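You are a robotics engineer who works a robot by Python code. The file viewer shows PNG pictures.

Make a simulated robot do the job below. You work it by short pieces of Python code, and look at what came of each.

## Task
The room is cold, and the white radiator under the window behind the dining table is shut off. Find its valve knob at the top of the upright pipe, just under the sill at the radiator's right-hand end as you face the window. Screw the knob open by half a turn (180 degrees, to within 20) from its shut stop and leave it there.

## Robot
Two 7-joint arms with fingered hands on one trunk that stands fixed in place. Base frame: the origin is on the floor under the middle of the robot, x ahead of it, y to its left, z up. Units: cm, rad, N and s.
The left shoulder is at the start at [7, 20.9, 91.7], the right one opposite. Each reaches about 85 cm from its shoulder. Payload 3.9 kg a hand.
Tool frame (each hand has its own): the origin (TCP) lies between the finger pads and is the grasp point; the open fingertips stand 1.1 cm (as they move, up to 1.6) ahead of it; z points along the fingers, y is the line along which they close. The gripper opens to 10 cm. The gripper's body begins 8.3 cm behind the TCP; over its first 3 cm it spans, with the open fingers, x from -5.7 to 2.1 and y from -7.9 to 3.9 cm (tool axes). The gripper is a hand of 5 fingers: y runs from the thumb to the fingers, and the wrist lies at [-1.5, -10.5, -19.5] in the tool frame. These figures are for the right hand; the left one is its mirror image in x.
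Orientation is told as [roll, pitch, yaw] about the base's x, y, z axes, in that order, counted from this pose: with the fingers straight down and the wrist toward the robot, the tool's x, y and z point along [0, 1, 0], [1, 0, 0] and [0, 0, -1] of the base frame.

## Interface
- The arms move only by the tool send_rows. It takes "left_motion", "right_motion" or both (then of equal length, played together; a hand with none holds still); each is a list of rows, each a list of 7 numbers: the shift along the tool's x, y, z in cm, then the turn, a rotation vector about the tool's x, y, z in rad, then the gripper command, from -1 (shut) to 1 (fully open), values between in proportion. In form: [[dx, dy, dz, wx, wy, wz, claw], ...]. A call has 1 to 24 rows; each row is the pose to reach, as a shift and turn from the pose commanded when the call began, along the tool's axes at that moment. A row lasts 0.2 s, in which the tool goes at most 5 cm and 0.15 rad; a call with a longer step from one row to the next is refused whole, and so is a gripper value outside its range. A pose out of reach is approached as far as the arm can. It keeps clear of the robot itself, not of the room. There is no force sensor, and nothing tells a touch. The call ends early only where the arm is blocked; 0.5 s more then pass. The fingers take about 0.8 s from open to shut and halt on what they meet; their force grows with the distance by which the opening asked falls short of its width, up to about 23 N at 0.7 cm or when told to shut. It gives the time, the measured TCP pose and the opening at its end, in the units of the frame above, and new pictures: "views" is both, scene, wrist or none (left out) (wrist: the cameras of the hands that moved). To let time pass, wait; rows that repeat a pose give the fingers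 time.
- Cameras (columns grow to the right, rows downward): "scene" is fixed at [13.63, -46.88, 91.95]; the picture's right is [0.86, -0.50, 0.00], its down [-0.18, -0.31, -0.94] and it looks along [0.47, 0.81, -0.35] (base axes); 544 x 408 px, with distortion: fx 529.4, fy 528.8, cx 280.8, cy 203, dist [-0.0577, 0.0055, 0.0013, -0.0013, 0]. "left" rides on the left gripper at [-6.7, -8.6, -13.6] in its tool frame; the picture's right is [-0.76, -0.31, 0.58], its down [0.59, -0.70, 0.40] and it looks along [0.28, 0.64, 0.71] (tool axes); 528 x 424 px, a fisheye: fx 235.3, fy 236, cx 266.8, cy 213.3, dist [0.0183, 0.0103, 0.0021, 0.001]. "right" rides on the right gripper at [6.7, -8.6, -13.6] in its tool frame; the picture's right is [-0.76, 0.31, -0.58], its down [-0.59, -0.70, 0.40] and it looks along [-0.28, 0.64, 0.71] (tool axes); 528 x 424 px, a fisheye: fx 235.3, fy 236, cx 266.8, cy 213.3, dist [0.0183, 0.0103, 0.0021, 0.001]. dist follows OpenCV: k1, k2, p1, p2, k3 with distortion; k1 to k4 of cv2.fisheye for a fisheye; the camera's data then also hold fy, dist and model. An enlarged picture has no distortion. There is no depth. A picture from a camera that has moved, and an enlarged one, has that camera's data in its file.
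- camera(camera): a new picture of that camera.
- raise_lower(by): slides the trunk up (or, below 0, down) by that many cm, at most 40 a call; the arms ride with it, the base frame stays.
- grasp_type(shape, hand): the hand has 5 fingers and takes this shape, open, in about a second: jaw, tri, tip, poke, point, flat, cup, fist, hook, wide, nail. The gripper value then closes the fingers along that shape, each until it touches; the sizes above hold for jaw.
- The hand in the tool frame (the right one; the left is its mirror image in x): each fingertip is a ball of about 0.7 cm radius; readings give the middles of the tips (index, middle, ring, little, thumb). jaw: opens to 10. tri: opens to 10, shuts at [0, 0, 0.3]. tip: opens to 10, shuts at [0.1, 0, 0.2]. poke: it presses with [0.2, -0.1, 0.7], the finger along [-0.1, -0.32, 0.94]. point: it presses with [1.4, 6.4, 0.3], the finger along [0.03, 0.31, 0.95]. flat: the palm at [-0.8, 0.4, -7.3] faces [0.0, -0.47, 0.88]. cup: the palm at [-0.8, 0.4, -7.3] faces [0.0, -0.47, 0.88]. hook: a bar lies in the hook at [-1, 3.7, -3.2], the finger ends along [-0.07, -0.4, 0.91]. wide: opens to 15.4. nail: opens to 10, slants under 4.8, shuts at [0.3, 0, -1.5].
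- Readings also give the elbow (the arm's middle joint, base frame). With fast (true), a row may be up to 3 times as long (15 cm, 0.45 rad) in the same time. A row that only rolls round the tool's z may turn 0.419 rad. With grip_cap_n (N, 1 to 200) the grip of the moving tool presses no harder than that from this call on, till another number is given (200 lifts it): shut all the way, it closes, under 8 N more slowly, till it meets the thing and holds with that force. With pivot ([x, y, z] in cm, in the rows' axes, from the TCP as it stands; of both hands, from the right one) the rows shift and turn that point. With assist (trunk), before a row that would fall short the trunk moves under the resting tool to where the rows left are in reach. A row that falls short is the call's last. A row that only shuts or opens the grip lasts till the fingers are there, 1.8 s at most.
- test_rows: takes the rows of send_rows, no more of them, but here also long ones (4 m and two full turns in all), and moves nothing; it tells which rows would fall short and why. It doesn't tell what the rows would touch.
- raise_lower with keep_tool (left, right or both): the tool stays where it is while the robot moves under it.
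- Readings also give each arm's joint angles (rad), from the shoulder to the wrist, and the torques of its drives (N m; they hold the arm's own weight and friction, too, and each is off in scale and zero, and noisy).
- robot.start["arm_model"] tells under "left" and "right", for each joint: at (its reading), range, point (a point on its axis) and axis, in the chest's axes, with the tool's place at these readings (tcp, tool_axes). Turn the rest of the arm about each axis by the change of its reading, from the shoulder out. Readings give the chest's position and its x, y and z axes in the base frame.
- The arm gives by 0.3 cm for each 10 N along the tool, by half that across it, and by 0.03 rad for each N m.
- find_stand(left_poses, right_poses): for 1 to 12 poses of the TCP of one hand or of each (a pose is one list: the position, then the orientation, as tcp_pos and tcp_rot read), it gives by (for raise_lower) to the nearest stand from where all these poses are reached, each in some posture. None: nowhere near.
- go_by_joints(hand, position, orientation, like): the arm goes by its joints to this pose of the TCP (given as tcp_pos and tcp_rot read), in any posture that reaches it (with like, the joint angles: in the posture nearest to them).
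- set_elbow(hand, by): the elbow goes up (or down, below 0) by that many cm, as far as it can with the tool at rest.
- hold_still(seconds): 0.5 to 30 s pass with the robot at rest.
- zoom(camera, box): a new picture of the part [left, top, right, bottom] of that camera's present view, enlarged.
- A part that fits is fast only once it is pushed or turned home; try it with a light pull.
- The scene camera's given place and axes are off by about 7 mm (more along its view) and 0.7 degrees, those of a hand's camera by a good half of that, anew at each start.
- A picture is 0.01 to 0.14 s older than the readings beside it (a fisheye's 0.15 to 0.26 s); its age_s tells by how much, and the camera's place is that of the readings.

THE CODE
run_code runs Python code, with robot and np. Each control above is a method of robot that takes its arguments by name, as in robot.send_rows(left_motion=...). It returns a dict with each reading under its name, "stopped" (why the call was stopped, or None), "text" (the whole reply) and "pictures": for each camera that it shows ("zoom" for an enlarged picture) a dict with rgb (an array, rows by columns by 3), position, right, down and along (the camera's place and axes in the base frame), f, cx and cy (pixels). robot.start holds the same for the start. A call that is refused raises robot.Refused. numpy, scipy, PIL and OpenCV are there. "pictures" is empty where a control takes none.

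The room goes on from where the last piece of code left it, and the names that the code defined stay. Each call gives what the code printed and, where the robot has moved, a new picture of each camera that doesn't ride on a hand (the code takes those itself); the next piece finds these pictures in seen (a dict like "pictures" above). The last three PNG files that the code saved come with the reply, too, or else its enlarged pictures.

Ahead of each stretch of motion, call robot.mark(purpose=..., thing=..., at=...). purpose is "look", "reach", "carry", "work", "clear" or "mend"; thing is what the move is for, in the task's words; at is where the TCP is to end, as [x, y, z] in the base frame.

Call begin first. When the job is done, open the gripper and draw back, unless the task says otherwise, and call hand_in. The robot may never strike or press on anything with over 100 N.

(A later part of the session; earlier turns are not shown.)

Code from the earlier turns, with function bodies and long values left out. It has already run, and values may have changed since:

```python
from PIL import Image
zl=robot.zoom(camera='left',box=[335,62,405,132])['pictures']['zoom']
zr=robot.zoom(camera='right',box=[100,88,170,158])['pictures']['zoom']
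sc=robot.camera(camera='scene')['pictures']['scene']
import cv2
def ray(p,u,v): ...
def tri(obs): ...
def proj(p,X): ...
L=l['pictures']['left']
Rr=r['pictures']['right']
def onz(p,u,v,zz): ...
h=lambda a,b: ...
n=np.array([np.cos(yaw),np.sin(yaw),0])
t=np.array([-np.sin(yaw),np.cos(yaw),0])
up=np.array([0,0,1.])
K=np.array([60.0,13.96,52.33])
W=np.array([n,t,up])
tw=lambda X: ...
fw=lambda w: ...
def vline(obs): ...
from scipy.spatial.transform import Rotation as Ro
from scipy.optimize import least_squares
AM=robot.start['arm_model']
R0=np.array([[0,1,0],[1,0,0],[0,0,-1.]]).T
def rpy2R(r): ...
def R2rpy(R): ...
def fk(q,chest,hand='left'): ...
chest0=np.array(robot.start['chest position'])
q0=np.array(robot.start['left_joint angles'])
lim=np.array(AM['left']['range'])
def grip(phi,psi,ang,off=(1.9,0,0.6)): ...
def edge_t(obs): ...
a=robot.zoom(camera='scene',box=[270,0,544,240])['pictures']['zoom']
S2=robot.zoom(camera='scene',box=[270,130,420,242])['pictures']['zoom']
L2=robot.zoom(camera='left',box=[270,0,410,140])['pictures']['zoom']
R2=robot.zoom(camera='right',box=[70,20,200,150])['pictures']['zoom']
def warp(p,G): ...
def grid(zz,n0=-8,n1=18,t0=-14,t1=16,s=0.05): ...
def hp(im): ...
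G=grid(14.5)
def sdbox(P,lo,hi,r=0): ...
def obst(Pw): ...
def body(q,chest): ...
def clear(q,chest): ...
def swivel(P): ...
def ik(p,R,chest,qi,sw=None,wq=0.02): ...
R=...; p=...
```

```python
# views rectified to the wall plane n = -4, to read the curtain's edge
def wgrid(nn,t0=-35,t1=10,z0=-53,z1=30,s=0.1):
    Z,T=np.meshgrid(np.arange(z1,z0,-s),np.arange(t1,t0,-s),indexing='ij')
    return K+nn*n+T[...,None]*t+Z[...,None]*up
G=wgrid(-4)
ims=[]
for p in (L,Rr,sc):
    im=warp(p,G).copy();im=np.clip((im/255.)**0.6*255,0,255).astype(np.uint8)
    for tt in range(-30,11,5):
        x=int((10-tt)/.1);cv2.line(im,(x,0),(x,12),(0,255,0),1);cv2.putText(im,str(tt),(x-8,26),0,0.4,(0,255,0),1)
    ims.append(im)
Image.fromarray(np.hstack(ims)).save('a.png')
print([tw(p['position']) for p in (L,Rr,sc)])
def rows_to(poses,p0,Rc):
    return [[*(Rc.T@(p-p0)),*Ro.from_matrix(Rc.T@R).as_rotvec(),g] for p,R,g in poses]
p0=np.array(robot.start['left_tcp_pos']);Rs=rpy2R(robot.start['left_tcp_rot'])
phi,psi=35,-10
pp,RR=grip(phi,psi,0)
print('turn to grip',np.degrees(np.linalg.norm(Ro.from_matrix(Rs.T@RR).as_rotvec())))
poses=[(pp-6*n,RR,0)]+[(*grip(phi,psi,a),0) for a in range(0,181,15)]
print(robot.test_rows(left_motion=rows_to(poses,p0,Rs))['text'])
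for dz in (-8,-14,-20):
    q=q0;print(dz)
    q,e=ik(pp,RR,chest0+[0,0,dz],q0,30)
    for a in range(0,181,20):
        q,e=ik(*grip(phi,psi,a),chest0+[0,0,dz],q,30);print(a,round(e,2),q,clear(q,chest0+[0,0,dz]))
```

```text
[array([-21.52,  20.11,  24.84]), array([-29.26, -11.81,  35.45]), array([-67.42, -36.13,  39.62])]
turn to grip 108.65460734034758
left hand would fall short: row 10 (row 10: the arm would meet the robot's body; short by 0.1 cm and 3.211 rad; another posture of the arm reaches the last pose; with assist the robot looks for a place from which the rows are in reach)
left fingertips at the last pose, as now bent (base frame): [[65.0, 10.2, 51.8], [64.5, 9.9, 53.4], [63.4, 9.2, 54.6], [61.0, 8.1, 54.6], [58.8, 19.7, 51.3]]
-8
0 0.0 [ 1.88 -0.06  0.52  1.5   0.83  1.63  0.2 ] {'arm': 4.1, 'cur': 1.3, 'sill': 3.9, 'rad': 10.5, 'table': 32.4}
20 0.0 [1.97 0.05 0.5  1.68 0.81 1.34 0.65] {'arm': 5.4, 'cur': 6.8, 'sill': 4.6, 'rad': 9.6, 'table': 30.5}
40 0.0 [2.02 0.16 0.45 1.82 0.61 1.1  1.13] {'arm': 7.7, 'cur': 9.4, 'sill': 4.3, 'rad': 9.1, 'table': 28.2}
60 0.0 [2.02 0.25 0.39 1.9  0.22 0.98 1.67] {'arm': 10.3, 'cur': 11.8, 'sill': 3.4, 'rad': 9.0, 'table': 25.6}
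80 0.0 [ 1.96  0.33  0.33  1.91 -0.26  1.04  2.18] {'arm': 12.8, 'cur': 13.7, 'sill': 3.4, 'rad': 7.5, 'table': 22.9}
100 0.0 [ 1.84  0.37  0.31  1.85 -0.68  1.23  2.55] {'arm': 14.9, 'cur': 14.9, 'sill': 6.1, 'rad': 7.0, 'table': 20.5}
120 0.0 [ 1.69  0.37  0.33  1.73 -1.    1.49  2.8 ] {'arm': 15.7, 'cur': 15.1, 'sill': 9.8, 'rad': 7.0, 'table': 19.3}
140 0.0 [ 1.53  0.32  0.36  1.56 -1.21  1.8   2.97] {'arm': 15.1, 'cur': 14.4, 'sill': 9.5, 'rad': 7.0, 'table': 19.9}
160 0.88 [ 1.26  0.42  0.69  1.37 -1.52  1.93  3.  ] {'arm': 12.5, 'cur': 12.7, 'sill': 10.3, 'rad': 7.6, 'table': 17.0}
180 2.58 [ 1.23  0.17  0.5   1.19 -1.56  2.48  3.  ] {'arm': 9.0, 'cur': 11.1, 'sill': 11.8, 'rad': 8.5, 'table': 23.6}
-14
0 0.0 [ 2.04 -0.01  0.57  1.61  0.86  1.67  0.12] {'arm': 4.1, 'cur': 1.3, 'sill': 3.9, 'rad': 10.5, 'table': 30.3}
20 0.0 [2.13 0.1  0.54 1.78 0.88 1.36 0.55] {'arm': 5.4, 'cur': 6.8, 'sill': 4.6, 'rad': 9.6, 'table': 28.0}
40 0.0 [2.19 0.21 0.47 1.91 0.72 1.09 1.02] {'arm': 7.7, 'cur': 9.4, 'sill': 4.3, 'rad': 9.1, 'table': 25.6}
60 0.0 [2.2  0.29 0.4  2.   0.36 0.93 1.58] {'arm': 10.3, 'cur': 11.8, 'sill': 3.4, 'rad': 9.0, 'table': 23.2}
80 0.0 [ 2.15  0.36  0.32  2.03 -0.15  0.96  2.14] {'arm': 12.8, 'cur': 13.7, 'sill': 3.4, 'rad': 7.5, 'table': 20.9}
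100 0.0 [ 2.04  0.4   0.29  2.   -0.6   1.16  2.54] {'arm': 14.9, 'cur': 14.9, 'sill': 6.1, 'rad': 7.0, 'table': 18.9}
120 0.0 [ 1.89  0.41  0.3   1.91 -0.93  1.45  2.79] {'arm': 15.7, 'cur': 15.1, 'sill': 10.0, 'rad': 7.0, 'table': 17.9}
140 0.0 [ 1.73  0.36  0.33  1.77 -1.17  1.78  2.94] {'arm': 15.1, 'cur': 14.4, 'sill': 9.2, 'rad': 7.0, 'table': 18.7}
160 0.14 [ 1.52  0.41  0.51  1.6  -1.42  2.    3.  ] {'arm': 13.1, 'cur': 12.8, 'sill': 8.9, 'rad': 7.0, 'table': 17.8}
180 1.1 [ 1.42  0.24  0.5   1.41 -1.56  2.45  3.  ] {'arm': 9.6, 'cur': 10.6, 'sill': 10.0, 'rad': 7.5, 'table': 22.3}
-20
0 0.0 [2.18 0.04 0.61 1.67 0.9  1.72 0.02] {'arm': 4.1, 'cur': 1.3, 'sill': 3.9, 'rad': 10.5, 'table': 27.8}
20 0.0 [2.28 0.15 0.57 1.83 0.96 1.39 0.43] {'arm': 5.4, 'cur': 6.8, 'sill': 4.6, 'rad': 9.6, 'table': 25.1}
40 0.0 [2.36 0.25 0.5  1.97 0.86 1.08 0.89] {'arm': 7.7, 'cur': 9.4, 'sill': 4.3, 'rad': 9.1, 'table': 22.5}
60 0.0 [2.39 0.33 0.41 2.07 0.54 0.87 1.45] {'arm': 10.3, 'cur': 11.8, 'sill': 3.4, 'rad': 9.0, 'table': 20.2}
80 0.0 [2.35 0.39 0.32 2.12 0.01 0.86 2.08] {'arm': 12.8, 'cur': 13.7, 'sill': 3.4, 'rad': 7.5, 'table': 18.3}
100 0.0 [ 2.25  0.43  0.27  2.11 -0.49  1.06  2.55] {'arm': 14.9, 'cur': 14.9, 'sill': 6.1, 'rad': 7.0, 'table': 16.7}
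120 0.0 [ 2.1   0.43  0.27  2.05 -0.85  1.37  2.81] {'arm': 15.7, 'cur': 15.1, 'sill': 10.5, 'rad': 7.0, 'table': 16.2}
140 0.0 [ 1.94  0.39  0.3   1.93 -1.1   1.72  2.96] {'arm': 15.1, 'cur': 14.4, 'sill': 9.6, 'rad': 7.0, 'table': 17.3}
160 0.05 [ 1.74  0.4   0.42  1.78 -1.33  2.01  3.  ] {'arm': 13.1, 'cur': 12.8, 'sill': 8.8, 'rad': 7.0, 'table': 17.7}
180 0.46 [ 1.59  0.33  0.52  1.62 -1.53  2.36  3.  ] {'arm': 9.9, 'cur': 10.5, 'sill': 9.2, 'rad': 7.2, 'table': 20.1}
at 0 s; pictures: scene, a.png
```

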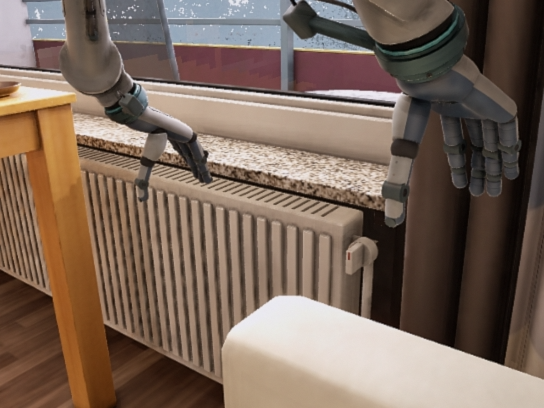

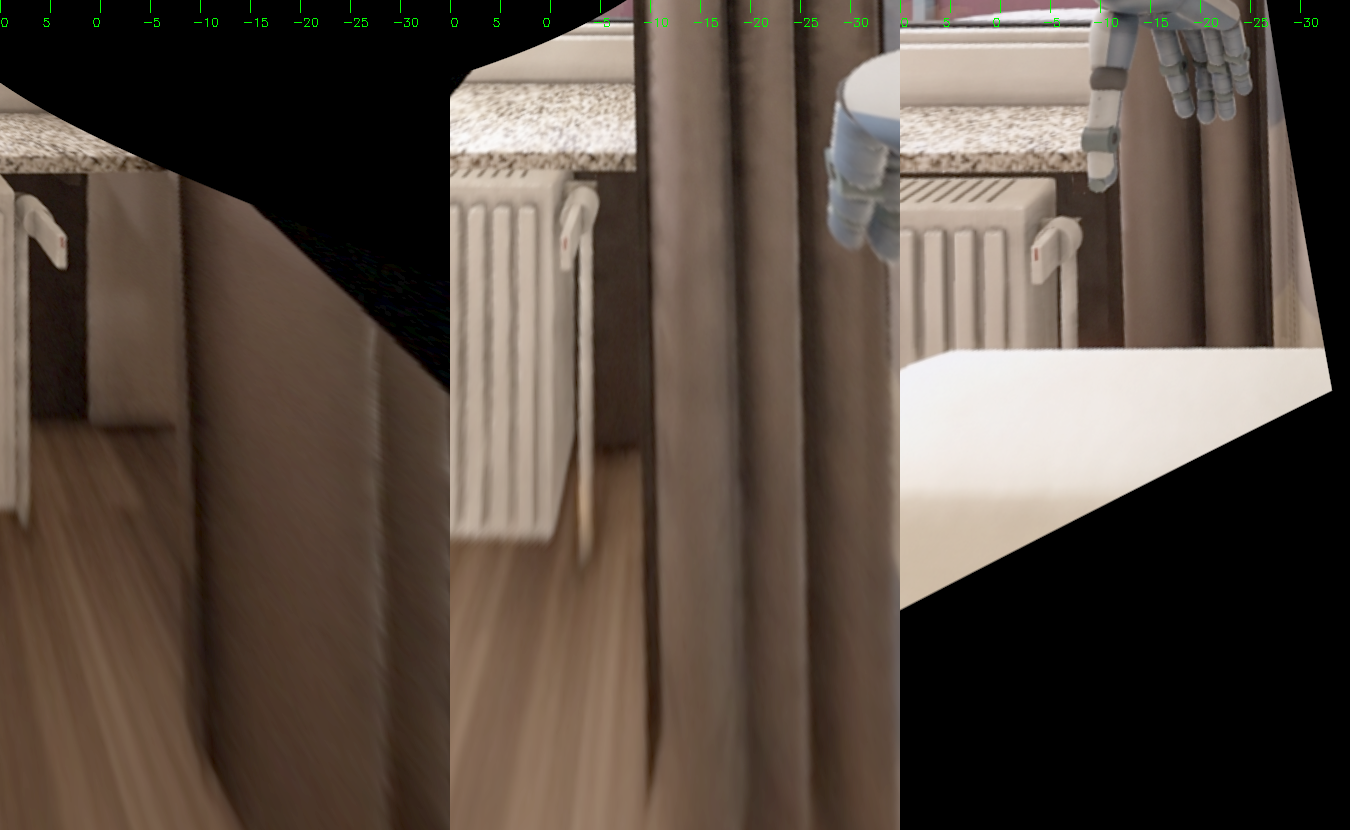

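```python
def obst(Pw):
    cur=np.minimum.reduce([np.linalg.norm(Pw[:,:2]-[-4.8,-15.3],axis=1)-4.9,sdbox(Pw,[-10.5,-100,-60],[0,-16,200]),sdbox(Pw,[-4.3,-12,-60],[-2,-8.6,200])])
    return {'arm':sdbox(Pw,[-36.6,-100,-60],[-24.2,-4.6,9.8],2.0),'cur':cur,
     'sill':sdbox(Pw,[-1.2,-30,10.2],[20,200,12.8]),
     'rad':sdbox(Pw,[2.4,3.0,-42],[12,200,5.9]),
     'table':sdbox(Pw,[-120,50,-60],[-6,200,25])}
def rows_to(poses,p0,Rc):
    out=[];prev=np.zeros(3)
    for p,R,g in poses:
        r=Ro.from_matrix(Rc.T@R).as_rotvec();m=np.linalg.norm(r)
        if m>1e-6:
            r2=r*(1-2*np.pi/m)
            if np.linalg.norm(r2-prev)<np.linalg.norm(r-prev): r=r2
        prev=r;out.append([float(v) for v in (*(Rc.T@(p-p0)),*r,g)])
    return out
for ph0,ph1,psi in [(30,30,-10),(25,25,-10),(20,20,-8),(30,15,-10),(30,5,-10),(0,0,0)]:
    pp,RR=grip(ph0,psi,0)
    poses=[(pp-4*n+6*t,RR,0)]+[(*grip(ph0+(ph1-ph0)*a/190,psi,a),0) for a in range(0,191,10)]
    res=robot.test_rows(left_motion=rows_to(poses,p0,Rs))
    print(ph0,ph1,psi,res['text'].split('\n')[0])
    for sw in (20,60):
        q,e=ik(pp,RR,chest0,q0,sw);s=f'   sw{sw} {q} {clear(q,chest0)}'
        for p,R,_ in poses[2::2]+poses[-1:]: q,e=ik(p,R,chest0,q,sw)
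        print(s,'end',round(e,2),q)
print({k:v for k,v in res.items() if k!='text'})
```

```text
30 30 -10 left hand would fall short: row 17, 18, 19, 20, 21 (row 17: joint 7 at its end (1 is at the shoulder); short by 0.2 cm and 0.105 rad; another posture of the arm reaches the last pose; with assist the robot looks for a place from which the rows are in reach)
   sw20 [ 1.64 -0.25  0.31  1.26  0.91  1.53  0.39] {'arm': 2.8, 'cur': 1.9, 'sill': 4.8, 'rad': 10.9, 'table': 36.8} end 6.94 [ 1.09 -0.01  0.3   1.01 -1.58  2.86  3.  ]
   sw60 [1.41 0.12 0.84 1.26 0.14 1.97 0.01] {'arm': 2.8, 'cur': 1.9, 'sill': 4.8, 'rad': 10.9, 'table': 27.3} end 6.94 [ 1.09 -0.01  0.31  1.01 -1.59  2.86  3.  ]
25 25 -10 left hand would fall short: row 17, 18, 19, 20, 21 (row 17: joint 7 at its end (1 is at the shoulder); short by 0.1 cm and 0.052 rad; another posture of the arm reaches the last pose; with assist the robot looks for a place from which the rows are in reach)
   sw20 [ 1.59 -0.27  0.29  1.23  0.82  1.6   0.43] {'arm': 1.8, 'cur': 2.4, 'sill': 5.8, 'rad': 11.3, 'table': 36.7} end 7.41 [ 1.12  0.    0.33  1.08 -1.59  2.86  3.  ]
   sw60 [1.37 0.09 0.83 1.23 0.04 2.03 0.03] {'arm': 1.8, 'cur': 2.4, 'sill': 5.8, 'rad': 11.3, 'table': 27.5} end 7.41 [ 1.12  0.01  0.34  1.08 -1.6   2.86  3.  ]
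20 20 -8 left hand would fall short: row 18, 19, 20, 21 (row 18: joint 7 at its end (1 is at the shoulder); short by 0.2 cm and 0.227 rad; another posture of the arm reaches the last pose; with assist the robot looks for a place from which the rows are in reach)
   sw20 [ 1.52 -0.3   0.26  1.14  0.78  1.7   0.42] {'arm': 1.5, 'cur': 2.4, 'sill': 6.7, 'rad': 11.7, 'table': 36.6} end 8.14 [ 1.15  0.02  0.34  1.16 -1.61  2.86  3.  ]
   sw60 [ 1.32  0.04  0.82  1.14 -0.04  2.11  0.03] {'arm': 1.5, 'cur': 2.4, 'sill': 6.7, 'rad': 11.7, 'table': 28.3} end 8.14 [ 1.15  0.03  0.34  1.16 -1.62  2.86  3.  ]
30 15 -10 left hand would fall short: row 18, 19, 20, 21 (row 18: joint 7 at its end (1 is at the shoulder); short by 0.1 cm and 0.209 rad; another posture of the arm reaches the last pose; with assist the robot looks for a place from which the rows are in reach)
   sw20 [ 1.64 -0.25  0.31  1.26  0.91  1.53  0.39] {'arm': 2.8, 'cur': 1.9, 'sill': 4.8, 'rad': 10.9, 'table': 36.8} end 8.28 [ 0.71  0.45  1.51  1.35 -1.55  1.73  3.  ]
   sw60 [1.41 0.12 0.84 1.26 0.14 1.97 0.01] {'arm': 2.8, 'cur': 1.9, 'sill': 4.8, 'rad': 10.9, 'table': 27.3} end 8.26 [ 0.65  0.46  1.61  1.37 -1.56  1.64  3.  ]
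30 5 -10 left hand would fall short: row 19, 20, 21 (row 19: joint 7 at its end (1 is at the shoulder); short by 0.2 cm and 0.297 rad; another posture of the arm reaches the last pose; with assist the robot looks for a place from which the rows are in reach)
   sw20 [ 1.64 -0.25  0.31  1.26  0.91  1.53  0.39] {'arm': 2.8, 'cur': 1.9, 'sill': 4.8, 'rad': 10.9, 'table': 36.8} end 6.1 [ 0.06  0.29  2.57  1.58 -1.39  0.65  3.  ]
   sw60 [1.41 0.12 0.84 1.26 0.14 1.97 0.01] {'arm': 2.8, 'cur': 1.9, 'sill': 4.8, 'rad': 10.9, 'table': 27.3} end 6.1 [ 0.06  0.29  2.57  1.58 -1.39  0.65  3.  ]
0 0 0 left hand would fall short: row 1, 19, 20, 21 (row 1: joint 4 at its end (1 is at the shoulder); short by 22.2 cm and 2.129 rad; another posture of the arm reaches the last pose; with assist the robot looks for a place from which the rows are in reach)
   sw20 [ 1.03 -0.38  0.08  0.4   0.57  2.02  0.2 ] {'arm': -0.4, 'cur': 2.4, 'sill': 9.1, 'rad': 12.3, 'table': 34.6} end 5.75 [ 0.07  0.43  2.57  1.63 -1.11  0.42  3.  ]
   sw60 [ 0.97 -0.25  0.74  0.4  -0.21  2.18  0.04] {'arm': 0.6, 'cur': 2.4, 'sill': 9.1, 'rad': 12.3, 'table': 32.8} end 5.75 [ 0.07  0.42  2.57  1.63 -1.12  0.43  3.  ]
{'stopped': None, 'left hand would fall short': 'row 1, 19, 20, 21 (row 1: joint 4 at its end (1 is at the shoulder); short by 22.2 cm and 2.129 rad; another posture of the arm reaches the last pose; with assist the robot looks for a place from which the rows are in reach)', 'left fingertips at the last pose, as now bent (base frame)': [[64.0, 9.6, 52.1], [64.4, 9.9, 53.8], [63.9, 9.9, 55.5], [61.7, 9.6, 56.9], [59.7, 19.9, 50.7]], 'pictures': {}}
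at 0 s; pictures: scene
```

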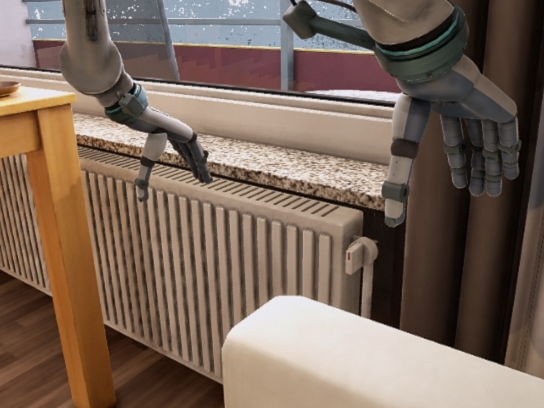

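```python
def rot(a,th):
    x,y,z=a;Kx=np.array([[0,-z,y],[z,0,-x],[-y,x,0]]);return np.eye(3)+np.sin(th)*Kx+(1-np.cos(th))*Kx@Kx
AX={h_:np.array(AM[h_]['axis'])/np.linalg.norm(AM[h_]['axis'],axis=1)[:,None] for h_ in AM}
def fk(q,chest,hand='left'):
    m=AM[hand];R=np.eye(3);p=np.zeros(3);P=[]
    for i in range(7):
        c=np.array(m['point'][i]);P.append(R@c+p+chest)
        Ri=rot(AX[hand][i],q[i]-m['at'][i]);p=p+R@(c-Ri@c);R=R@Ri
    return R@np.array(m['tcp'])+p+chest,R@np.array(m['tool_axes']).T,np.array(P)
def ikf(p,R,chest,qi,sw):
    def f(q):
        pp,RR,P=fk(q,chest)
        return [*(pp-p),*(20*Ro.from_matrix(RR@R.T).as_rotvec()),0.2*(swivel(P)-sw)]
    s=least_squares(f,qi,method='lm',max_nfev=400);return s.x,np.linalg.norm(s.fun)
for dz in (0,-10):
  for phi,psi in [(30,-10),(30,-18),(10,-10),(10,-18),(-10,-10)]:
    s=f'dz{dz} phi{phi} psi{psi}: ';q=np.array([1.6,0.2,0.3,1.5,-1.3,2.0,3.1])
    for sw in (0,30,60,90,120,150):
        q,e=ikf(*grip(phi,psi,182),chest0+[0,0,dz],q,sw);s+=f' | {sw}: q2 {q[1]:.2f} q5 {q[4]:.2f} q6 {q[5]:.2f} q7 {q[6]:.2f}'+('!' if e>.1 else '')
    print(s)
```

```text
dz0 phi30 psi-10:  | 0: q2 -0.19 q5 -0.63 q6 2.17 q7 3.69 | 30: q2 -0.00 q5 -1.14 q6 2.13 q7 3.55 | 60: q2 0.15 q5 -1.57 q6 1.98 q7 3.51 | 90: q2 0.23 q5 -1.97 q6 1.78 q7 3.55 | 120: q2 0.21 q5 -2.38 q6 1.57 q7 3.65 | 150: q2 0.11 q5 -2.84 q6 1.40 q7 3.81
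dz0 phi30 psi-18:  | 0: q2 -0.24 q5 -0.39 q6 2.09 q7 3.71 | 30: q2 -0.10 q5 -0.92 q6 2.10 q7 3.58 | 60: q2 0.02 q5 -1.40 q6 2.02 q7 3.52 | 90: q2 0.09 q5 -1.84 q6 1.88 q7 3.52 | 120: q2 0.08 q5 -2.27 q6 1.72 q7 3.59 | 150: q2 0.01 q5 -2.73 q6 1.57 q7 3.70
dz0 phi10 psi-10:  | 0: q2 -0.25 q5 -0.46 q6 2.01 q7 3.97 | 30: q2 0.07 q5 -0.92 q6 2.00 q7 3.70 | 60: q2 0.35 q5 -1.27 q6 1.82 q7 3.54 | 90: q2 0.50 q5 -1.56 q6 1.53 q7 3.49 | 120: q2 0.48 q5 -1.85 q6 1.19 q7 3.53 | 150: q2 0.29 q5 -2.24 q6 0.86 q7 3.71
dz0 phi10 psi-18:  | 0: q2 -0.33 q5 -0.22 q6 1.97 q7 3.98 | 30: q2 -0.02 q5 -0.73 q6 2.05 q7 3.68 | 60: q2 0.25 q5 -1.14 q6 1.94 q7 3.47 | 90: q2 0.41 q5 -1.46 q6 1.69 q7 3.39 | 120: q2 0.41 q5 -1.75 q6 1.38 q7 3.40 | 150: q2 0.25 q5 -2.10 q6 1.05 q7 3.51
dz0 phi-10 psi-10:  | 0: q2 -0.24 q5 -0.30 q6 1.64 q7 4.32 | 30: q2 0.14 q5 -0.64 q6 1.64 q7 3.97 | 60: q2 0.47 q5 -0.91 q6 1.51 q7 3.70 | 90: q2 0.66 q5 -1.11 q6 1.27 q7 3.49 | 120: q2 0.62 q5 -1.25 q6 0.95 q7 3.32 | 150: q2 0.37 q5 -1.36 q6 0.60 q7 3.18
dz-10 phi30 psi-10:  | 0: q2 -0.22 q5 -0.84 q6 2.48 q7 3.50 | 30: q2 0.11 q5 -1.32 q6 2.40 q7 3.25 | 60: q2 0.40 q5 -1.61 q6 2.10 q7 3.20 | 90: q2 0.55 q5 -1.86 q6 1.73 q7 3.26 | 120: q2 0.52 q5 -2.14 q6 1.35 q7 3.40 | 150: q2 0.31 q5 -2.55 q6 1.02 q7 3.66
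dz-10 phi30 psi-18:  | 0: q2 -0.30 q5 -0.61 q6 2.46 q7 3.54 | 30: q2 0.02 q5 -1.19 q6 2.50 q7 3.22 | 60: q2 0.30 q5 -1.54 q6 2.26 q7 3.12 | 90: q2 0.45 q5 -1.80 q6 1.91 q7 3.16 | 120: q2 0.44 q5 -2.08 q6 1.54 q7 3.28 | 150: q2 0.26 q5 -2.44 q6 1.21 q7 3.48
dz-10 phi10 psi-10:  | 0: q2 -0.25 q5 -0.50 q6 2.08 q7 3.95 | 30: q2 0.15 q5 -0.92 q6 2.08 q7 3.59 | 60: q2 0.49 q5 -1.21 q6 1.87 q7 3.38 | 90: q2 0.70 q5 -1.41 q6 1.53 q7 3.27 | 120: q2 0.66 q5 -1.59 q6 1.13 q7 3.25 | 150: q2 0.40 q5 -1.81 q6 0.71 q7 3.31
dz-10 phi10 psi-18:  | 0: q2 -0.33 q5 -0.25 q6 2.04 q7 3.97 | 30: q2 0.06 q5 -0.75 q6 2.15 q7 3.56 | 60: q2 0.40 q5 -1.12 q6 2.03 q7 3.29 | 90: q2 0.60 q5 -1.37 q6 1.73 q7 3.16 | 120: q2 0.59 q5 -1.56 q6 1.36 q7 3.12 | 150: q2 0.36 q5 -1.77 q6 0.95 q7 3.16
dz-10 phi-10 psi-10:  | 0: q2 -0.22 q5 -0.28 q6 1.59 q7 4.33 | 30: q2 0.21 q5 -0.56 q6 1.62 q7 3.92 | 60: q2 0.59 q5 -0.78 q6 1.52 q7 3.57 | 90: q2 0.82 q5 -0.91 q6 1.31 q7 3.28 | 120: q2 0.74 q5 -0.97 q6 1.03 q7 2.99 | 150: q2 0.43 q5 -0.92 q6 0.72 q7 2.65
at 0 s; pictures: none, as the robot has not moved
```

```python
for dz in (-15,-20,-25,-30):
  ch=chest0+[0,0,dz]
  for phi,psi in [(32,-10),(20,-10),(5,-10)]:
    s=f'dz{dz} phi{phi} psi{psi}: ';q=np.array([1.6,0.2,0.3,1.5,-1.3,2.0,3.1])
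    for sw in (20,40,60,80,100,120):
        q,e=ikf(*grip(phi,psi,185),ch,q,sw);s+=f' | {sw}: q6 {q[5]:.2f} q7 {q[6]:.2f}'+('!' if e>.1 else '')
    print(s)
  q=q0.copy()
  for sw in (0,30,60,90):
    q,e=ikf(*grip(32,-10,0),ch,q,sw);print('    start',sw,q,clear(q,ch),fk(q,ch)[2][3])
```

```text
dz-15 phi32 psi-10:  | 20: q6 2.59 q7 3.21 | 40: q6 2.42 q7 3.13 | 60: q6 2.17 q7 3.13 | 80: q6 1.90 q7 3.17 | 100: q6 1.62 q7 3.24 | 120: q6 1.35 q7 3.34
dz-15 phi20 psi-10:  | 20: q6 2.35 q7 3.49 | 40: q6 2.24 q7 3.33 | 60: q6 2.03 q7 3.25 | 80: q6 1.78 q7 3.22 | 100: q6 1.50 q7 3.22 | 120: q6 1.22 q7 3.26
dz-15 phi5 psi-10:  | 20: q6 2.00 q7 3.81 | 40: q6 1.94 q7 3.59 | 60: q6 1.80 q7 3.42 | 80: q6 1.61 q7 3.29 | 100: q6 1.37 q7 3.19 | 120: q6 1.11 q7 3.11
    start 0 [ 2.21 -0.38  0.27  1.62  1.37  1.27  0.33] {'arm': 3.2, 'cur': 1.5, 'sill': 4.5, 'rad': 10.8, 'table': 37.6} [30.04  9.45 90.29]
    start 30 [ 2.04 -0.01  0.57  1.62  0.81  1.72  0.15] {'arm': 3.2, 'cur': 1.5, 'sill': 4.5, 'rad': 10.8, 'table': 30.1} [33.87 18.96 87.67]
    start 60 [ 1.76  0.28  0.95  1.62  0.18  2.18 -0.24] {'arm': 3.2, 'cur': 1.5, 'sill': 4.5, 'rad': 10.8, 'table': 22.4} [35.22 26.65 80.52]
    start 90 [ 1.36  0.44  1.43  1.62 -0.6   2.61 -0.82] {'arm': 3.2, 'cur': 1.5, 'sill': 4.5, 'rad': 10.8, 'table': 18.1} [33.74 30.45 70.75]
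dz-20 phi32 psi-10:  | 20: q6 2.59 q7 3.19 | 40: q6 2.41 q7 3.09 | 60: q6 2.15 q7 3.08 | 80: q6 1.86 q7 3.11 | 100: q6 1.57 q7 3.16 | 120: q6 1.27 q7 3.25
dz-20 phi20 psi-10:  | 20: q6 2.31 q7 3.50 | 40: q6 2.21 q7 3.31 | 60: q6 2.01 q7 3.21 | 80: q6 1.75 q7 3.15 | 100: q6 1.47 q7 3.13 | 120: q6 1.18 q7 3.14
dz-20 phi5 psi-10:  | 20: q6 1.94 q7 3.83 | 40: q6 1.89 q7 3.58 | 60: q6 1.77 q7 3.38 | 80: q6 1.59 q7 3.23 | 100: q6 1.37 q7 3.09 | 120: q6 1.12 q7 2.97
    start 0 [ 2.35 -0.34  0.32  1.68  1.4   1.29  0.24] {'arm': 3.2, 'cur': 1.5, 'sill': 4.5, 'rad': 10.8, 'table': 35.6} [28.17 10.38 88.67]
    start 30 [2.16 0.03 0.61 1.68 0.84 1.75 0.06] {'arm': 3.2, 'cur': 1.5, 'sill': 4.5, 'rad': 10.8, 'table': 28.1} [32.38 20.08 85.89]
    start 60 [ 1.86  0.32  0.99  1.68  0.19  2.24 -0.34] {'arm': 3.2, 'cur': 1.5, 'sill': 4.5, 'rad': 10.8, 'table': 20.9} [34.48 27.68 78.31]
    start 90 [ 1.44  0.46  1.47  1.68 -0.7   2.77 -1.02] {'arm': 3.2, 'cur': 1.5, 'sill': 4.5, 'rad': 10.8, 'table': 17.5} [33.89 31.13 67.94]
dz-25 phi32 psi-10:  | 20: q6 2.54 q7 3.21 | 40: q6 2.36 q7 3.09 | 60: q6 2.11 q7 3.06 | 80: q6 1.82 q7 3.06 | 100: q6 1.51 q7 3.09 | 120: q6 1.21 q7 3.15
dz-25 phi20 psi-10:  | 20: q6 2.24 q7 3.52 | 40: q6 2.15 q7 3.32 | 60: q6 1.96 q7 3.19 | 80: q6 1.72 q7 3.10 | 100: q6 1.44 q7 3.05 | 120: q6 1.15 q7 3.01
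dz-25 phi5 psi-10:  | 20: q6 1.84 q7 3.85 | 40: q6 1.81 q7 3.58 | 60: q6 1.71 q7 3.36 | 80: q6 1.56 q7 3.17 | 100: q6 1.37 q7 2.99 | 120: q6 1.15 q7 2.82
    start 0 [ 2.48 -0.3   0.36  1.72  1.44  1.32  0.13] {'arm': 3.2, 'cur': 1.5, 'sill': 4.5, 'rad': 10.8, 'table': 33.3} [26.09 11.41 86.52]
    start 30 [ 2.27  0.07  0.65  1.72  0.87  1.79 -0.04] {'arm': 3.2, 'cur': 1.5, 'sill': 4.5, 'rad': 10.8, 'table': 25.9} [30.65 21.15 83.65]
    start 60 [ 1.95  0.35  1.03  1.72  0.2   2.3  -0.45] {'arm': 3.2, 'cur': 1.5, 'sill': 4.5, 'rad': 10.8, 'table': 19.8} [33.53 28.51 75.81]
    start 90 [ 1.51  0.48  1.53  1.72 -0.9   3.03 -1.33] {'arm': 3.2, 'cur': 1.5, 'sill': 4.5, 'rad': 10.8, 'table': 17.2} [33.97 31.51 65.1 ]
dz-30 phi32 psi-10:  | 20: q6 2.44 q7 3.27 | 40: q6 2.29 q7 3.12 | 60: q6 2.05 q7 3.05 | 80: q6 1.76 q7 3.02 | 100: q6 1.46 q7 3.02 | 120: q6 1.15 q7 3.04
dz-30 phi20 psi-10:  | 20: q6 2.13 q7 3.57 | 40: q6 2.06 q7 3.34 | 60: q6 1.89 q7 3.18 | 80: q6 1.67 q7 3.06 | 100: q6 1.42 q7 2.96 | 120: q6 1.14 q7 2.88
dz-30 phi5 psi-10:  | 20: q6 1.72 q7 3.87 | 40: q6 1.71 q7 3.59 | 60: q6 1.64 q7 3.34 | 80: q6 1.53 q7 3.11 | 100: q6 1.37 q7 2.89 | 120: q6 1.19 q7 2.68
    start 0 [ 2.59 -0.26  0.39  1.72  1.48  1.35  0.  ] {'arm': 3.2, 'cur': 1.5, 'sill': 4.5, 'rad': 10.8, 'table': 31.0} [23.95 12.48 83.81]
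    start 30 [ 2.37  0.11  0.68  1.72  0.9   1.82 -0.15] {'arm': 3.2, 'cur': 1.5, 'sill': 4.5, 'rad': 10.8, 'table': 23.9} [28.81 22.12 80.92]
    start 60 [ 2.04  0.38  1.08  1.72  0.2   2.36 -0.57] {'arm': 3.2, 'cur': 1.5, 'sill': 4.5, 'rad': 10.8, 'table': 18.8} [32.48 29.11 73.02]
    start 90 [ 1.62  0.5   1.55  1.73 -0.94  3.14 -1.5 ] {'arm': 3.4, 'cur': 1.5, 'sill': 4.3, 'rad': 10.4, 'table': 16.7} [33.79 32.02 63.  ]
at 0 s; pictures: none, as the robot has not moved
```

```python
angs=[0,30,60,90,110,130,145,160,165,170,175,180,185,190,195,200,205]
for dz in (12,18,24,30):
  for phi,psi in [(30,-10),(30,-16),(35,-14),(35,-20),(20,-16)]:
    pp,RR=grip(phi,psi,0)
    poses=[(pp-4*n+8*t+dz*up*0.8,RR,0),(pp-3*n+dz*up,RR,0)]+[(grip(phi,psi,a)[0]+dz*up,grip(phi,psi,a)[1],0) for a in angs]
    res=robot.test_rows(left_motion=rows_to(poses,p0,Rs))
    tx=res.get('left hand would fall short',res['text'].split('\n')[0])
    import re
    m=re.search(r'\(row (\d+): ([^;]*);([^;)]*)',tx)
    print(dz,phi,psi,(f'first short at {([-2,-1]+angs)[int(m.group(1))-1]}: {m.group(2)} {m.group(3)}') if m else tx)
```

```text
12 30 -10 first short at -2: joint 4 at its end (1 is at the shoulder)  short by 17.6 cm and 1.78 rad
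12 30 -16 first short at 175: joint 7 at its end (1 is at the shoulder)  short by 0.1 cm and 0.087 rad
12 35 -14 first short at 175: joint 7 at its end (1 is at the shoulder)  short by 0.3 cm and 0.087 rad
12 35 -20 first short at 185: joint 7 at its end (1 is at the shoulder)  short by 0.4 cm and 0.07 rad
12 20 -16 first short at -2: joint 4 at its end (1 is at the shoulder)  short by 17.6 cm and 1.798 rad
18 30 -10 first short at -2: joint 4 at its end (1 is at the shoulder)  short by 18.5 cm and 1.833 rad
18 30 -16 first short at -2: joint 4 at its end (1 is at the shoulder)  short by 18.0 cm and 1.728 rad
18 35 -14 first short at -2: joint 4 at its end (1 is at the shoulder)  short by 18.0 cm and 1.728 rad
18 35 -20 every row is in reach
18 20 -16 first short at -2: joint 4 at its end (1 is at the shoulder)  short by 18.5 cm and 1.833 rad
24 30 -10 first short at -2: joint 4 at its end (1 is at the shoulder)  short by 20.5 cm and 1.885 rad
24 30 -16 first short at -2: joint 4 at its end (1 is at the shoulder)  short by 19.9 cm and 1.78 rad
24 35 -14 first short at -2: joint 4 at its end (1 is at the shoulder)  short by 19.9 cm and 1.78 rad
24 35 -20 first short at -2: joint 4 at its end (1 is at the shoulder)  short by 19.4 cm and 1.693 rad
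24 20 -16 first short at -2: joint 4 at its end (1 is at the shoulder)  short by 20.5 cm and 1.885 rad
30 30 -10 first short at -2: joint 4 at its end (1 is at the shoulder)  short by 22.8 cm and 1.885 rad
30 30 -16 first short at -2: joint 4 at its end (1 is at the shoulder)  short by 22.8 cm and 1.833 rad
30 35 -14 first short at -2: joint 4 at its end (1 is at the shoulder)  short by 22.8 cm and 1.833 rad
30 35 -20 first short at -2: joint 4 at its end (1 is at the shoulder)  short by 22.2 cm and 1.745 rad
30 20 -16 first short at -2: joint 4 at its end (1 is at the shoulder)  short by 22.8 cm and 1.885 rad
at 0 s; pictures: scene
```

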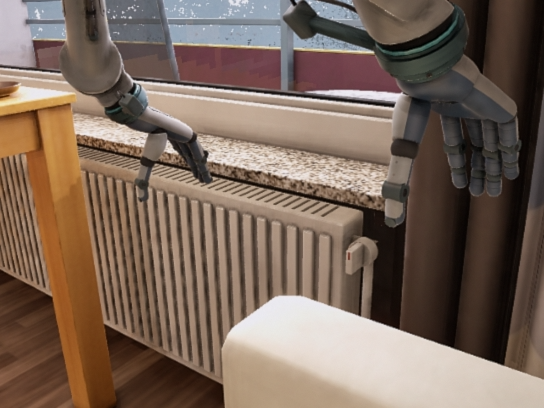

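```python
wv=np.array([1.5,-10.5,-19.5])
def wpath(pa,Ra,pb,Rb,N,g=0):
    wa=pa+Ra@wv;wb=pb+Rb@wv;r=Ro.from_matrix(Rb@Ra.T).as_rotvec();o=[]
    for s in np.linspace(0,1,N+1)[1:]:
        R=Ro.from_rotvec(r*s).as_matrix()@Ra;o.append((wa+(wb-wa)*s-R@wv,R,g))
    return o
for dz in (12,16,20,25):
  for phi,psi in [(30,-10),(30,-16),(35,-14),(35,-17),(38,-14),(25,-16)]:
    pp,RR=grip(phi,psi,0)
    poses=wpath(p0,Rs,pp-2*n+dz*up,RR,6)+[(grip(phi,psi,a)[0]+dz*up,grip(phi,psi,a)[1],0) for a in angs]
    res=robot.test_rows(left_motion=rows_to(poses,p0,Rs))
    tx=res.get('left hand would fall short',res['text'].split('\n')[0])
    m=re.search(r'\(row (\d+): ([^;]*);([^;)]*)',tx)
    print(dz,phi,psi,(f'first short at {([-1]*6+angs)[int(m.group(1))-1]}: {m.group(2)} {m.group(3)}') if m else tx)
```

```text
12 30 -10 first short at 170: joint 7 at its end (1 is at the shoulder)  short by 0.3 cm and 0.122 rad
12 30 -16 first short at 175: joint 7 at its end (1 is at the shoulder)  short by 0.1 cm and 0.087 rad
12 35 -14 first short at 175: joint 7 at its end (1 is at the shoulder)  short by 0.2 cm and 0.122 rad
12 35 -17 first short at 180: joint 7 at its end (1 is at the shoulder)  short by 0.2 cm and 0.122 rad
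12 38 -14 first short at 175: joint 7 at its end (1 is at the shoulder)  short by 0.2 cm and 0.087 rad
12 25 -16 first short at 175: joint 7 at its end (1 is at the shoulder)  short by 0.2 cm and 0.087 rad
16 30 -10 first short at 170: joint 7 at its end (1 is at the shoulder)  short by 0.1 cm and 0.07 rad
16 30 -16 first short at 185: joint 7 at its end (1 is at the shoulder)  short by 0.2 cm and 0.157 rad
16 35 -14 first short at 185: joint 7 at its end (1 is at the shoulder)  short by 0.2 cm and 0.07 rad
16 35 -17 every row is in reach
16 38 -14 every row is in reach
16 25 -16 first short at 180: joint 7 at its end (1 is at the shoulder)  short by 0.2 cm and 0.052 rad
20 30 -10 first short at 180: joint 7 at its end (1 is at the shoulder)  short by 0.2 cm and 0.157 rad
20 30 -16 first short at 190: joint 7 at its end (1 is at the shoulder)  short by 0.2 cm and 0.07 rad
20 35 -14 every row is in reach
20 35 -17 every row is in reach
20 38 -14 every row is in reach
20 25 -16 first short at 190: joint 7 at its end (1 is at the shoulder)  short by 0.2 cm and 0.175 rad
25 30 -10 first short at 185: joint 7 at its end (1 is at the shoulder)  short by 0.2 cm and 0.14 rad
25 30 -16 every row is in reach
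25 35 -14 every row is in reach
25 35 -17 every row is in reach
25 38 -14 every row is in reach
25 25 -16 first short at 195: joint 7 at its end (1 is at the shoulder)  short by 0.2 cm and 0.07 rad
at 0 s; pictures: scene
```

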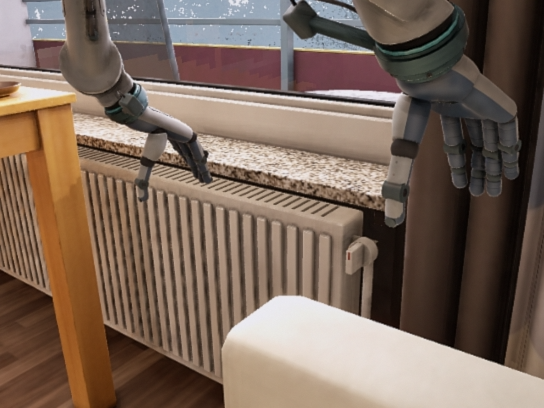

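```python
PHI,PSI=35,-14; OFF=np.array([1.65,0.1,1.0]); DZ=-22
print(robot.test_rows(right_motion=[[0,0,-22*s,0,0,0,1] for s in (.25,.5,.75,1)])['text'].split('\n')[0])
def tips(op):
    s=op/10; bump=4*s*(1-s)*0.5
    o=np.array([[-0.6,5.6,0],[1.1,5.7,.4],[2.8,5.8,0],[4.3,5.4,-2.1],[0,-5.8,.3]]);c=np.array([[-0.6,.7,.2],[1.1,.7,.4],[2.7,.8,0],[4.3,.9,-1.2],[0,-.8,.3]])
    return c+(o-c)*s+[0,0,bump]
def handclear(p,R,op):
    T=tips(op);base=np.array([[-0.9,3,-7],[1.1,3,-7],[3,3,-7],[4.7,2.5,-7.5],[0,-4.5,-8]])
    C=np.vstack([T,T*.6+base*.4+np.array([[0,1,0]]*4+[[0,-1,0]]),base]);r=np.r_[[.7]*5,[1.0]*5,[1.5]*5]
    Pw=tw(p+C@R.T);o={k:round(float((v-r).min()),1) for k,v in obst(Pw).items() if k in('sill','rad')}
    o['bar']=round(float((sdbox(Pw,[0,-.6,-2.05],[3.7,.6,2.05])-r).min()),1)
    o['disc']=round(float((sdbox(Pw,[3.7,-2.5,-2.5],[6,2.5,2.5])-r).min()),1)
    return o
def approach(u,A0=35,back=5.5):   # u=1 at the stand-off, 0 at the grip
    p,R=grip(PHI,PSI,0,OFF);T=Ro.from_rotvec(-n*np.radians(A0*u**1.3)).as_matrix()
    return p+u*(-back*n+1.5*up),T@R
ch=chest0+[0,0,DZ];q=q0.copy()
path=wpath(p0+DZ*up,Rs,*approach(1),12)
ops=list(np.linspace(10,4,13)[1:])+list(np.linspace(4,3,7)[1:])
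path+=[(*approach(u),0) for u in np.linspace(1,0,7)[1:]]
for i,((p,R,_),op) in enumerate(zip(path,ops)):
    q,e=ikf(p,R,ch,q,min(-12+4*i,20));print(i,tw(p),'w',tw(p+R@wv),q,clear(q,ch),handclear(p,R,op))
print(tw(p+tips(1.2)@R.T))
print('start hand',handclear(p0-8*up,Rs,10))
```

```text
every row is in reach
0 [-11.01  21.59  -9.89] w [-21.52  26.27   9.09] [ 2.63 -0.04 -0.33  2.52 -0.55  0.66  0.41] {'arm': 19.8, 'cur': 28.2, 'sill': 13.4, 'rad': 15.3, 'table': 19.1} {'sill': 13.2, 'rad': 6.7, 'bar': 20.5, 'disc': 20.0}
1 [-10.38  18.66  -8.78] w [-21.59  24.06   9.6 ] [ 2.68 -0.03 -0.25  2.52 -0.38  0.63  0.48] {'arm': 17.7, 'cur': 25.5, 'sill': 13.0, 'rad': 15.2, 'table': 21.3} {'sill': 12.0, 'rad': 6.6, 'bar': 18.4, 'disc': 18.0}
2 [-9.66 15.9  -7.59] w [-21.66  21.85  10.11] [ 2.71 -0.   -0.16  2.51 -0.18  0.6   0.51] {'arm': 16.1, 'cur': 23.0, 'sill': 12.7, 'rad': 15.1, 'table': 23.6} {'sill': 10.9, 'rad': 6.1, 'bar': 16.5, 'disc': 16.1}
3 [-8.88 13.35 -6.35] w [-21.73  19.64  10.62] [ 2.73  0.03 -0.07  2.49  0.03  0.6   0.52] {'arm': 15.1, 'cur': 20.8, 'sill': 12.4, 'rad': 15.0, 'table': 24.9} {'sill': 9.9, 'rad': 5.7, 'bar': 14.3, 'disc': 14.1}
4 [-8.06 11.01 -5.08] w [-21.8   17.43  11.14] [2.74 0.07 0.02 2.47 0.23 0.63 0.51] {'arm': 14.6, 'cur': 18.9, 'sill': 12.1, 'rad': 14.9, 'table': 25.4} {'sill': 9.1, 'rad': 5.4, 'bar': 12.2, 'disc': 12.1}
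5 [-7.24  8.9  -3.8 ] w [-21.87  15.22  11.65] [2.73 0.11 0.1  2.44 0.41 0.68 0.5 ] {'arm': 14.5, 'cur': 17.3, 'sill': 11.4, 'rad': 14.8, 'table': 24.7} {'sill': 8.4, 'rad': 5.2, 'bar': 10.1, 'disc': 10.3}
6 [-6.45  6.99 -2.56] w [-21.94  13.02  12.16] [2.72 0.14 0.18 2.41 0.56 0.75 0.51] {'arm': 13.9, 'cur': 16.0, 'sill': 10.7, 'rad': 14.8, 'table': 24.0} {'sill': 7.9, 'rad': 4.8, 'bar': 8.3, 'disc': 8.7}
7 [-5.71  5.29 -1.36] w [-22.01  10.81  12.67] [2.69 0.18 0.27 2.37 0.67 0.83 0.54] {'arm': 11.9, 'cur': 15.0, 'sill': 10.2, 'rad': 14.8, 'table': 23.3} {'sill': 7.7, 'rad': 4.5, 'bar': 6.7, 'disc': 7.4}
8 [-5.06  3.78 -0.23] w [-22.08   8.6   13.18] [2.65 0.21 0.35 2.32 0.75 0.93 0.59] {'arm': 10.0, 'cur': 14.2, 'sill': 10.0, 'rad': 14.8, 'table': 22.7} {'sill': 7.6, 'rad': 4.3, 'bar': 5.2, 'disc': 6.5}
9 [-4.52  2.43  0.8 ] w [-22.15   6.39  13.69] [2.63 0.18 0.41 2.27 0.84 0.97 0.71] {'arm': 8.2, 'cur': 13.7, 'sill': 10.0, 'rad': 14.9, 'table': 23.6} {'sill': 7.7, 'rad': 4.2, 'bar': 4.0, 'disc': 5.8}
10 [-4.11  1.22  1.71] w [-22.22   4.18  14.2 ] [2.61 0.15 0.46 2.22 0.93 1.01 0.83] {'arm': 6.5, 'cur': 13.3, 'sill': 10.2, 'rad': 15.0, 'table': 24.5} {'sill': 6.9, 'rad': 4.1, 'bar': 2.9, 'disc': 5.5}
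11 [-3.85  0.1   2.5 ] w [-22.29   1.97  14.71] [2.59 0.11 0.51 2.16 1.01 1.06 0.94] {'arm': 5.1, 'cur': 12.1, 'sill': 10.6, 'rad': 15.2, 'table': 25.4} {'sill': 5.9, 'rad': 4.3, 'bar': 2.2, 'disc': 5.5}
12 [-2.93  0.1   2.25] w [-21.37   0.39  14.6 ] [2.55 0.09 0.52 2.09 1.07 1.14 0.75] {'arm': 4.3, 'cur': 10.8, 'sill': 9.8, 'rad': 14.4, 'table': 26.1} {'sill': 5.5, 'rad': 3.4, 'bar': 1.5, 'disc': 4.6}
13 [-2.02  0.1   2.  ] w [-20.46  -1.11  14.3 ] [2.51 0.06 0.53 2.02 1.11 1.22 0.58] {'arm': 3.7, 'cur': 8.8, 'sill': 8.9, 'rad': 13.6, 'table': 26.7} {'sill': 5.3, 'rad': 2.5, 'bar': 1.0, 'disc': 3.7}
14 [-1.1   0.1   1.75] w [-19.54  -2.48  13.83] [2.47 0.03 0.53 1.95 1.12 1.31 0.43] {'arm': 3.3, 'cur': 6.8, 'sill': 8.0, 'rad': 12.8, 'table': 27.4} {'sill': 5.3, 'rad': 1.7, 'bar': 0.6, 'disc': 2.8}
15 [-0.18  0.1   1.5 ] w [-18.62  -3.7   13.26] [2.42 0.01 0.53 1.88 1.11 1.38 0.3 ] {'arm': 3.2, 'cur': 5.0, 'sill': 6.9, 'rad': 12.0, 'table': 27.9} {'sill': 4.7, 'rad': 0.9, 'bar': 0.6, 'disc': 1.9}
16 [0.73 0.1  1.25] w [-17.71  -4.7   12.64] [ 2.38 -0.01  0.53  1.82  1.1   1.45  0.2 ] {'arm': 3.3, 'cur': 3.4, 'sill': 5.8, 'rad': 11.3, 'table': 28.4} {'sill': 4.1, 'rad': 0.3, 'bar': 0.7, 'disc': 1.0}
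17 [1.65 0.1  1.  ] w [-16.79  -5.37  12.08] [ 2.35 -0.03  0.52  1.77  1.09  1.49  0.12] {'arm': 3.8, 'cur': 2.1, 'sill': 4.8, 'rad': 10.5, 'table': 28.7} {'sill': 3.7, 'rad': 0.2, 'bar': 0.7, 'disc': 0.1}
[[ 2.56  1.26  1.1 ]
 [ 1.76  1.21 -0.42]
 [ 0.54  1.41 -1.53]
 [-1.4   1.76 -2.11]
 [ 1.78 -1.38  0.91]]
start hand {'sill': 4.1, 'rad': 6.7, 'bar': 22.3, 'disc': 21.8}
at 0 s; pictures: scene
```

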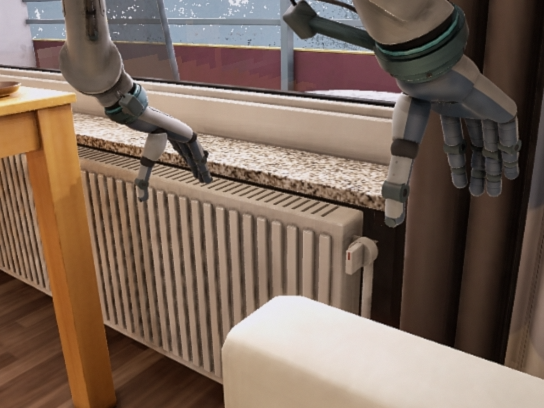

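```python
pg,Rg=grip(PHI,PSI,0,OFF)
robot.mark(purpose='reach',thing='radiator valve knob',at=[float(v) for v in pg])
r1=robot.raise_lower(by=-22,keep_tool='right')
print(r1['text'])
L1=robot.camera(camera='left')['pictures']['left'];R1=robot.camera(camera='right')['pictures']['right']
Image.fromarray(np.hstack([L1['rgb'],R1['rgb']])).save('a.png')
```

```text
t: 4.0
left_tcp_pos: [39.25, 31.66, 41.49]
left_tcp_rot: [0.0, -0.001, 0.205]
left_gripper_width: 9.99
left_shape: jaw
left_fingertips: [[-0.59, 5.53, 0.07], [1.11, 5.76, 0.42], [2.79, 5.85, 0.05], [4.32, 5.44, -2.16], [0.02, -5.87, 0.27]]
left_joint angles: [2.606, 0.005, -0.41, 2.508, -0.649, 0.674, 0.232]
left_joint torques: [7.47, -2.39, -1.5, -2.05, 0.24, 0.67, -0.08]
left_elbow: [23.78, 22.0, 93.01]
right_tcp_pos: [47.85, -13.73, 74.22]
right_tcp_rot: [0.0, -0.001, 0.203]
right_gripper_width: 10.0
right_shape: jaw
right_fingertips: [[0.63, 5.54, -0.04], [-1.04, 5.68, 0.44], [-2.73, 5.67, 0.07], [-4.3, 5.37, -2.13], [-0.03, -5.88, 0.28]]
right_joint angles: [2.913, 0.831, 0.785, 1.99, 1.639, 1.306, -2.796]
right_joint torques: [9.68, -2.88, 6.78, -6.42, -0.44, -0.76, 0.09]
right_elbow: [13.91, -40.77, 90.09]
trunk travel left (down, up): [-33.8, 50.2]
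chest position: [0.05, -0.02, 69.91]
chest axes: [[1.0, 0.0, -0.0001], [0.0, 1.0, 0.0], [0.0001, 0.0, 1.0]]
at 4 s; pictures: scene, a.png
```

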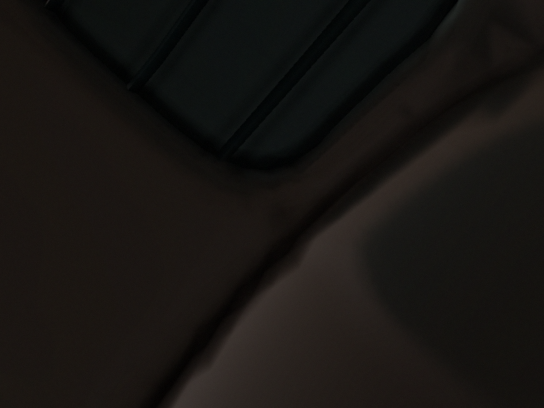

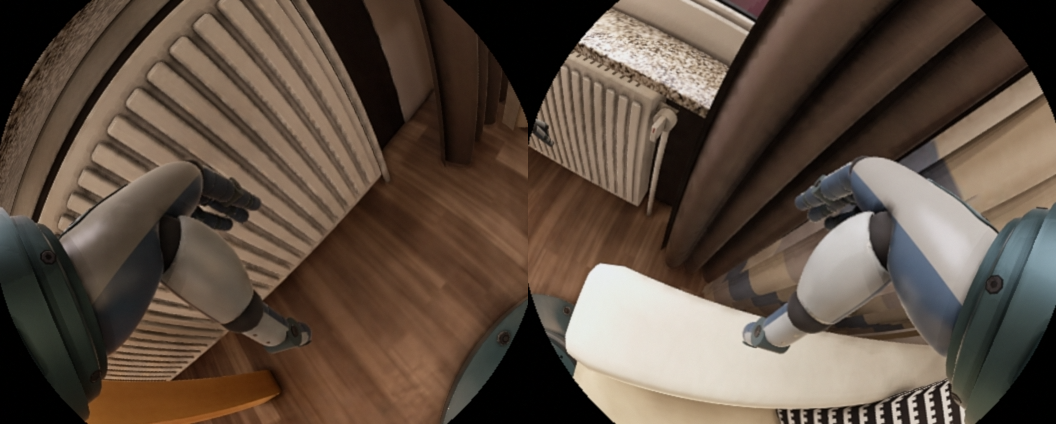

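```python
pc=np.array(r1['left_tcp_pos']);Rc=rpy2R(r1['left_tcp_rot']);ch=np.array(r1['chest position'])
pb,Rb=approach(1)
wa=pc+Rc@wv;wb=pb+Rb@wv;rv=Ro.from_matrix(Rb@Rc.T).as_rotvec();print('turn',np.linalg.norm(rv))
N=14
v=np.minimum(np.minimum(np.arange(1,N+1),np.arange(N,0,-1))/2.5,1);S=np.cumsum(v)/v.sum()
path=[]
for s in S:
    R=Ro.from_rotvec(rv*s).as_matrix()@Rc
    w=wa+(wb-wa)*s+n*1.6*np.sin(np.pi*s**0.7)
    path.append((w-R@wv,R,1-1.2*min(1,s*1.15)))
q=np.array(r1['left_joint angles'])
for i,(p,R,g) in enumerate(path):
    q,e=ikf(p,R,ch,q,min(-12+3*i,20));print(i,tw(p),round(q[3],2),clear(q,ch),handclear(p,R,(g+1)*5))
rows=rows_to(path,pc,Rc);print(np.linalg.norm(np.diff(np.array([[0]*7]+rows)[:,3:6],axis=0),axis=1))
full=path[1::2]+[(*approach(u),-0.4) for u in (.5,0)]+[(*grip(PHI,PSI,a,OFF),-1) for a in (30,60,90,120,145,165,180,190,195)]
tr=robot.test_rows(left_motion=rows_to(full,pc,Rc));print(tr['text'])
if 'every row is in reach' in tr['text']:
    robot.mark(purpose='reach',thing='radiator valve knob',at=[float(v) for v in pb])
    r2=robot.send_rows(left_motion=rows,views='none');print(r2['text'])
    pc,Rc=pb,Rb
    L2=robot.camera(camera='left')['pictures']['left'];R2=robot.camera(camera='right')['pictures']['right']
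    Image.fromarray(np.hstack([L2['rgb'],R2['rgb']])).resize((2112,848),Image.LANCZOS).save('a.png')
```

```text
turn 2.234550022314023
0 [-10.91  23.5  -10.46] 2.5 {'arm': 21.4, 'cur': 29.8, 'sill': 13.2, 'rad': 14.9, 'table': 17.7} {'sill': 13.3, 'rad': 6.3, 'bar': 21.8, 'disc': 21.2}
1 [-10.01  21.13  -9.66] 2.49 {'arm': 19.6, 'cur': 27.3, 'sill': 12.5, 'rad': 14.4, 'table': 19.5} {'sill': 12.6, 'rad': 5.8, 'bar': 20.0, 'disc': 19.3}
2 [-9.02 18.31 -8.57] 2.47 {'arm': 17.9, 'cur': 24.4, 'sill': 11.8, 'rad': 13.9, 'table': 21.6} {'sill': 11.3, 'rad': 5.3, 'bar': 17.9, 'disc': 17.2}
3 [-8.1  15.66 -7.42] 2.46 {'arm': 16.6, 'cur': 22.0, 'sill': 11.3, 'rad': 13.6, 'table': 23.7} {'sill': 10.1, 'rad': 4.6, 'bar': 16.0, 'disc': 15.3}
4 [-7.25 13.21 -6.22] 2.44 {'arm': 15.8, 'cur': 19.8, 'sill': 10.8, 'rad': 13.4, 'table': 24.9} {'sill': 9.1, 'rad': 4.2, 'bar': 13.8, 'disc': 13.2}
5 [-6.46 10.96 -4.99] 2.42 {'arm': 15.5, 'cur': 18.0, 'sill': 10.5, 'rad': 13.4, 'table': 25.6} {'sill': 8.3, 'rad': 3.9, 'bar': 11.6, 'disc': 11.2}
6 [-5.76  8.91 -3.77] 2.39 {'arm': 15.4, 'cur': 16.5, 'sill': 10.0, 'rad': 13.4, 'table': 25.3} {'sill': 7.7, 'rad': 3.8, 'bar': 9.7, 'disc': 9.4}
7 [-5.14  7.06 -2.57] 2.37 {'arm': 14.3, 'cur': 15.4, 'sill': 9.4, 'rad': 13.5, 'table': 25.0} {'sill': 7.3, 'rad': 3.6, 'bar': 7.7, 'disc': 7.8}
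8 [-4.63  5.4  -1.41] 2.33 {'arm': 12.4, 'cur': 14.5, 'sill': 9.1, 'rad': 13.7, 'table': 24.7} {'sill': 7.1, 'rad': 3.6, 'bar': 6.0, 'disc': 6.6}
9 [-4.23  3.92 -0.32] 2.3 {'arm': 10.4, 'cur': 13.9, 'sill': 9.1, 'rad': 13.9, 'table': 24.4} {'sill': 7.0, 'rad': 3.6, 'bar': 4.8, 'disc': 5.8}
10 [-3.96  2.6   0.68] 2.26 {'arm': 8.6, 'cur': 13.4, 'sill': 9.4, 'rad': 14.3, 'table': 24.2} {'sill': 7.3, 'rad': 3.7, 'bar': 3.6, 'disc': 5.3}
11 [-3.83  1.41  1.58] 2.21 {'arm': 6.9, 'cur': 13.2, 'sill': 9.8, 'rad': 14.7, 'table': 24.4} {'sill': 6.8, 'rad': 3.9, 'bar': 2.7, 'disc': 5.2}
12 [-3.82  0.52  2.21] 2.18 {'arm': 5.6, 'cur': 12.6, 'sill': 10.3, 'rad': 15.0, 'table': 25.1} {'sill': 6.1, 'rad': 4.1, 'bar': 2.3, 'disc': 5.4}
13 [-3.85  0.1   2.5 ] 2.16 {'arm': 5.1, 'cur': 12.1, 'sill': 10.6, 'rad': 15.2, 'table': 25.5} {'sill': 5.9, 'rad': 4.3, 'bar': 2.2, 'disc': 5.5}
[0.07 0.14 0.18 0.18 0.18 0.18 0.18 0.18 0.18 0.18 0.18 0.18 0.14 0.07]
every row is in reach
left fingertips at the last pose, as now bent (base frame): [[65.1, 10.2, 53.0], [64.4, 10.3, 54.6], [63.2, 9.9, 55.8], [60.9, 8.7, 55.8], [58.7, 18.8, 49.2]]
Traceback (most recent call last):
  File "code17", line 20, in <module>
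    r2=robot.send_rows(left_motion=rows,views='none');print(r2['text'])
Refused: row 3 steps farther than a row can; nothing moved
at 4 s; pictures: scene
```

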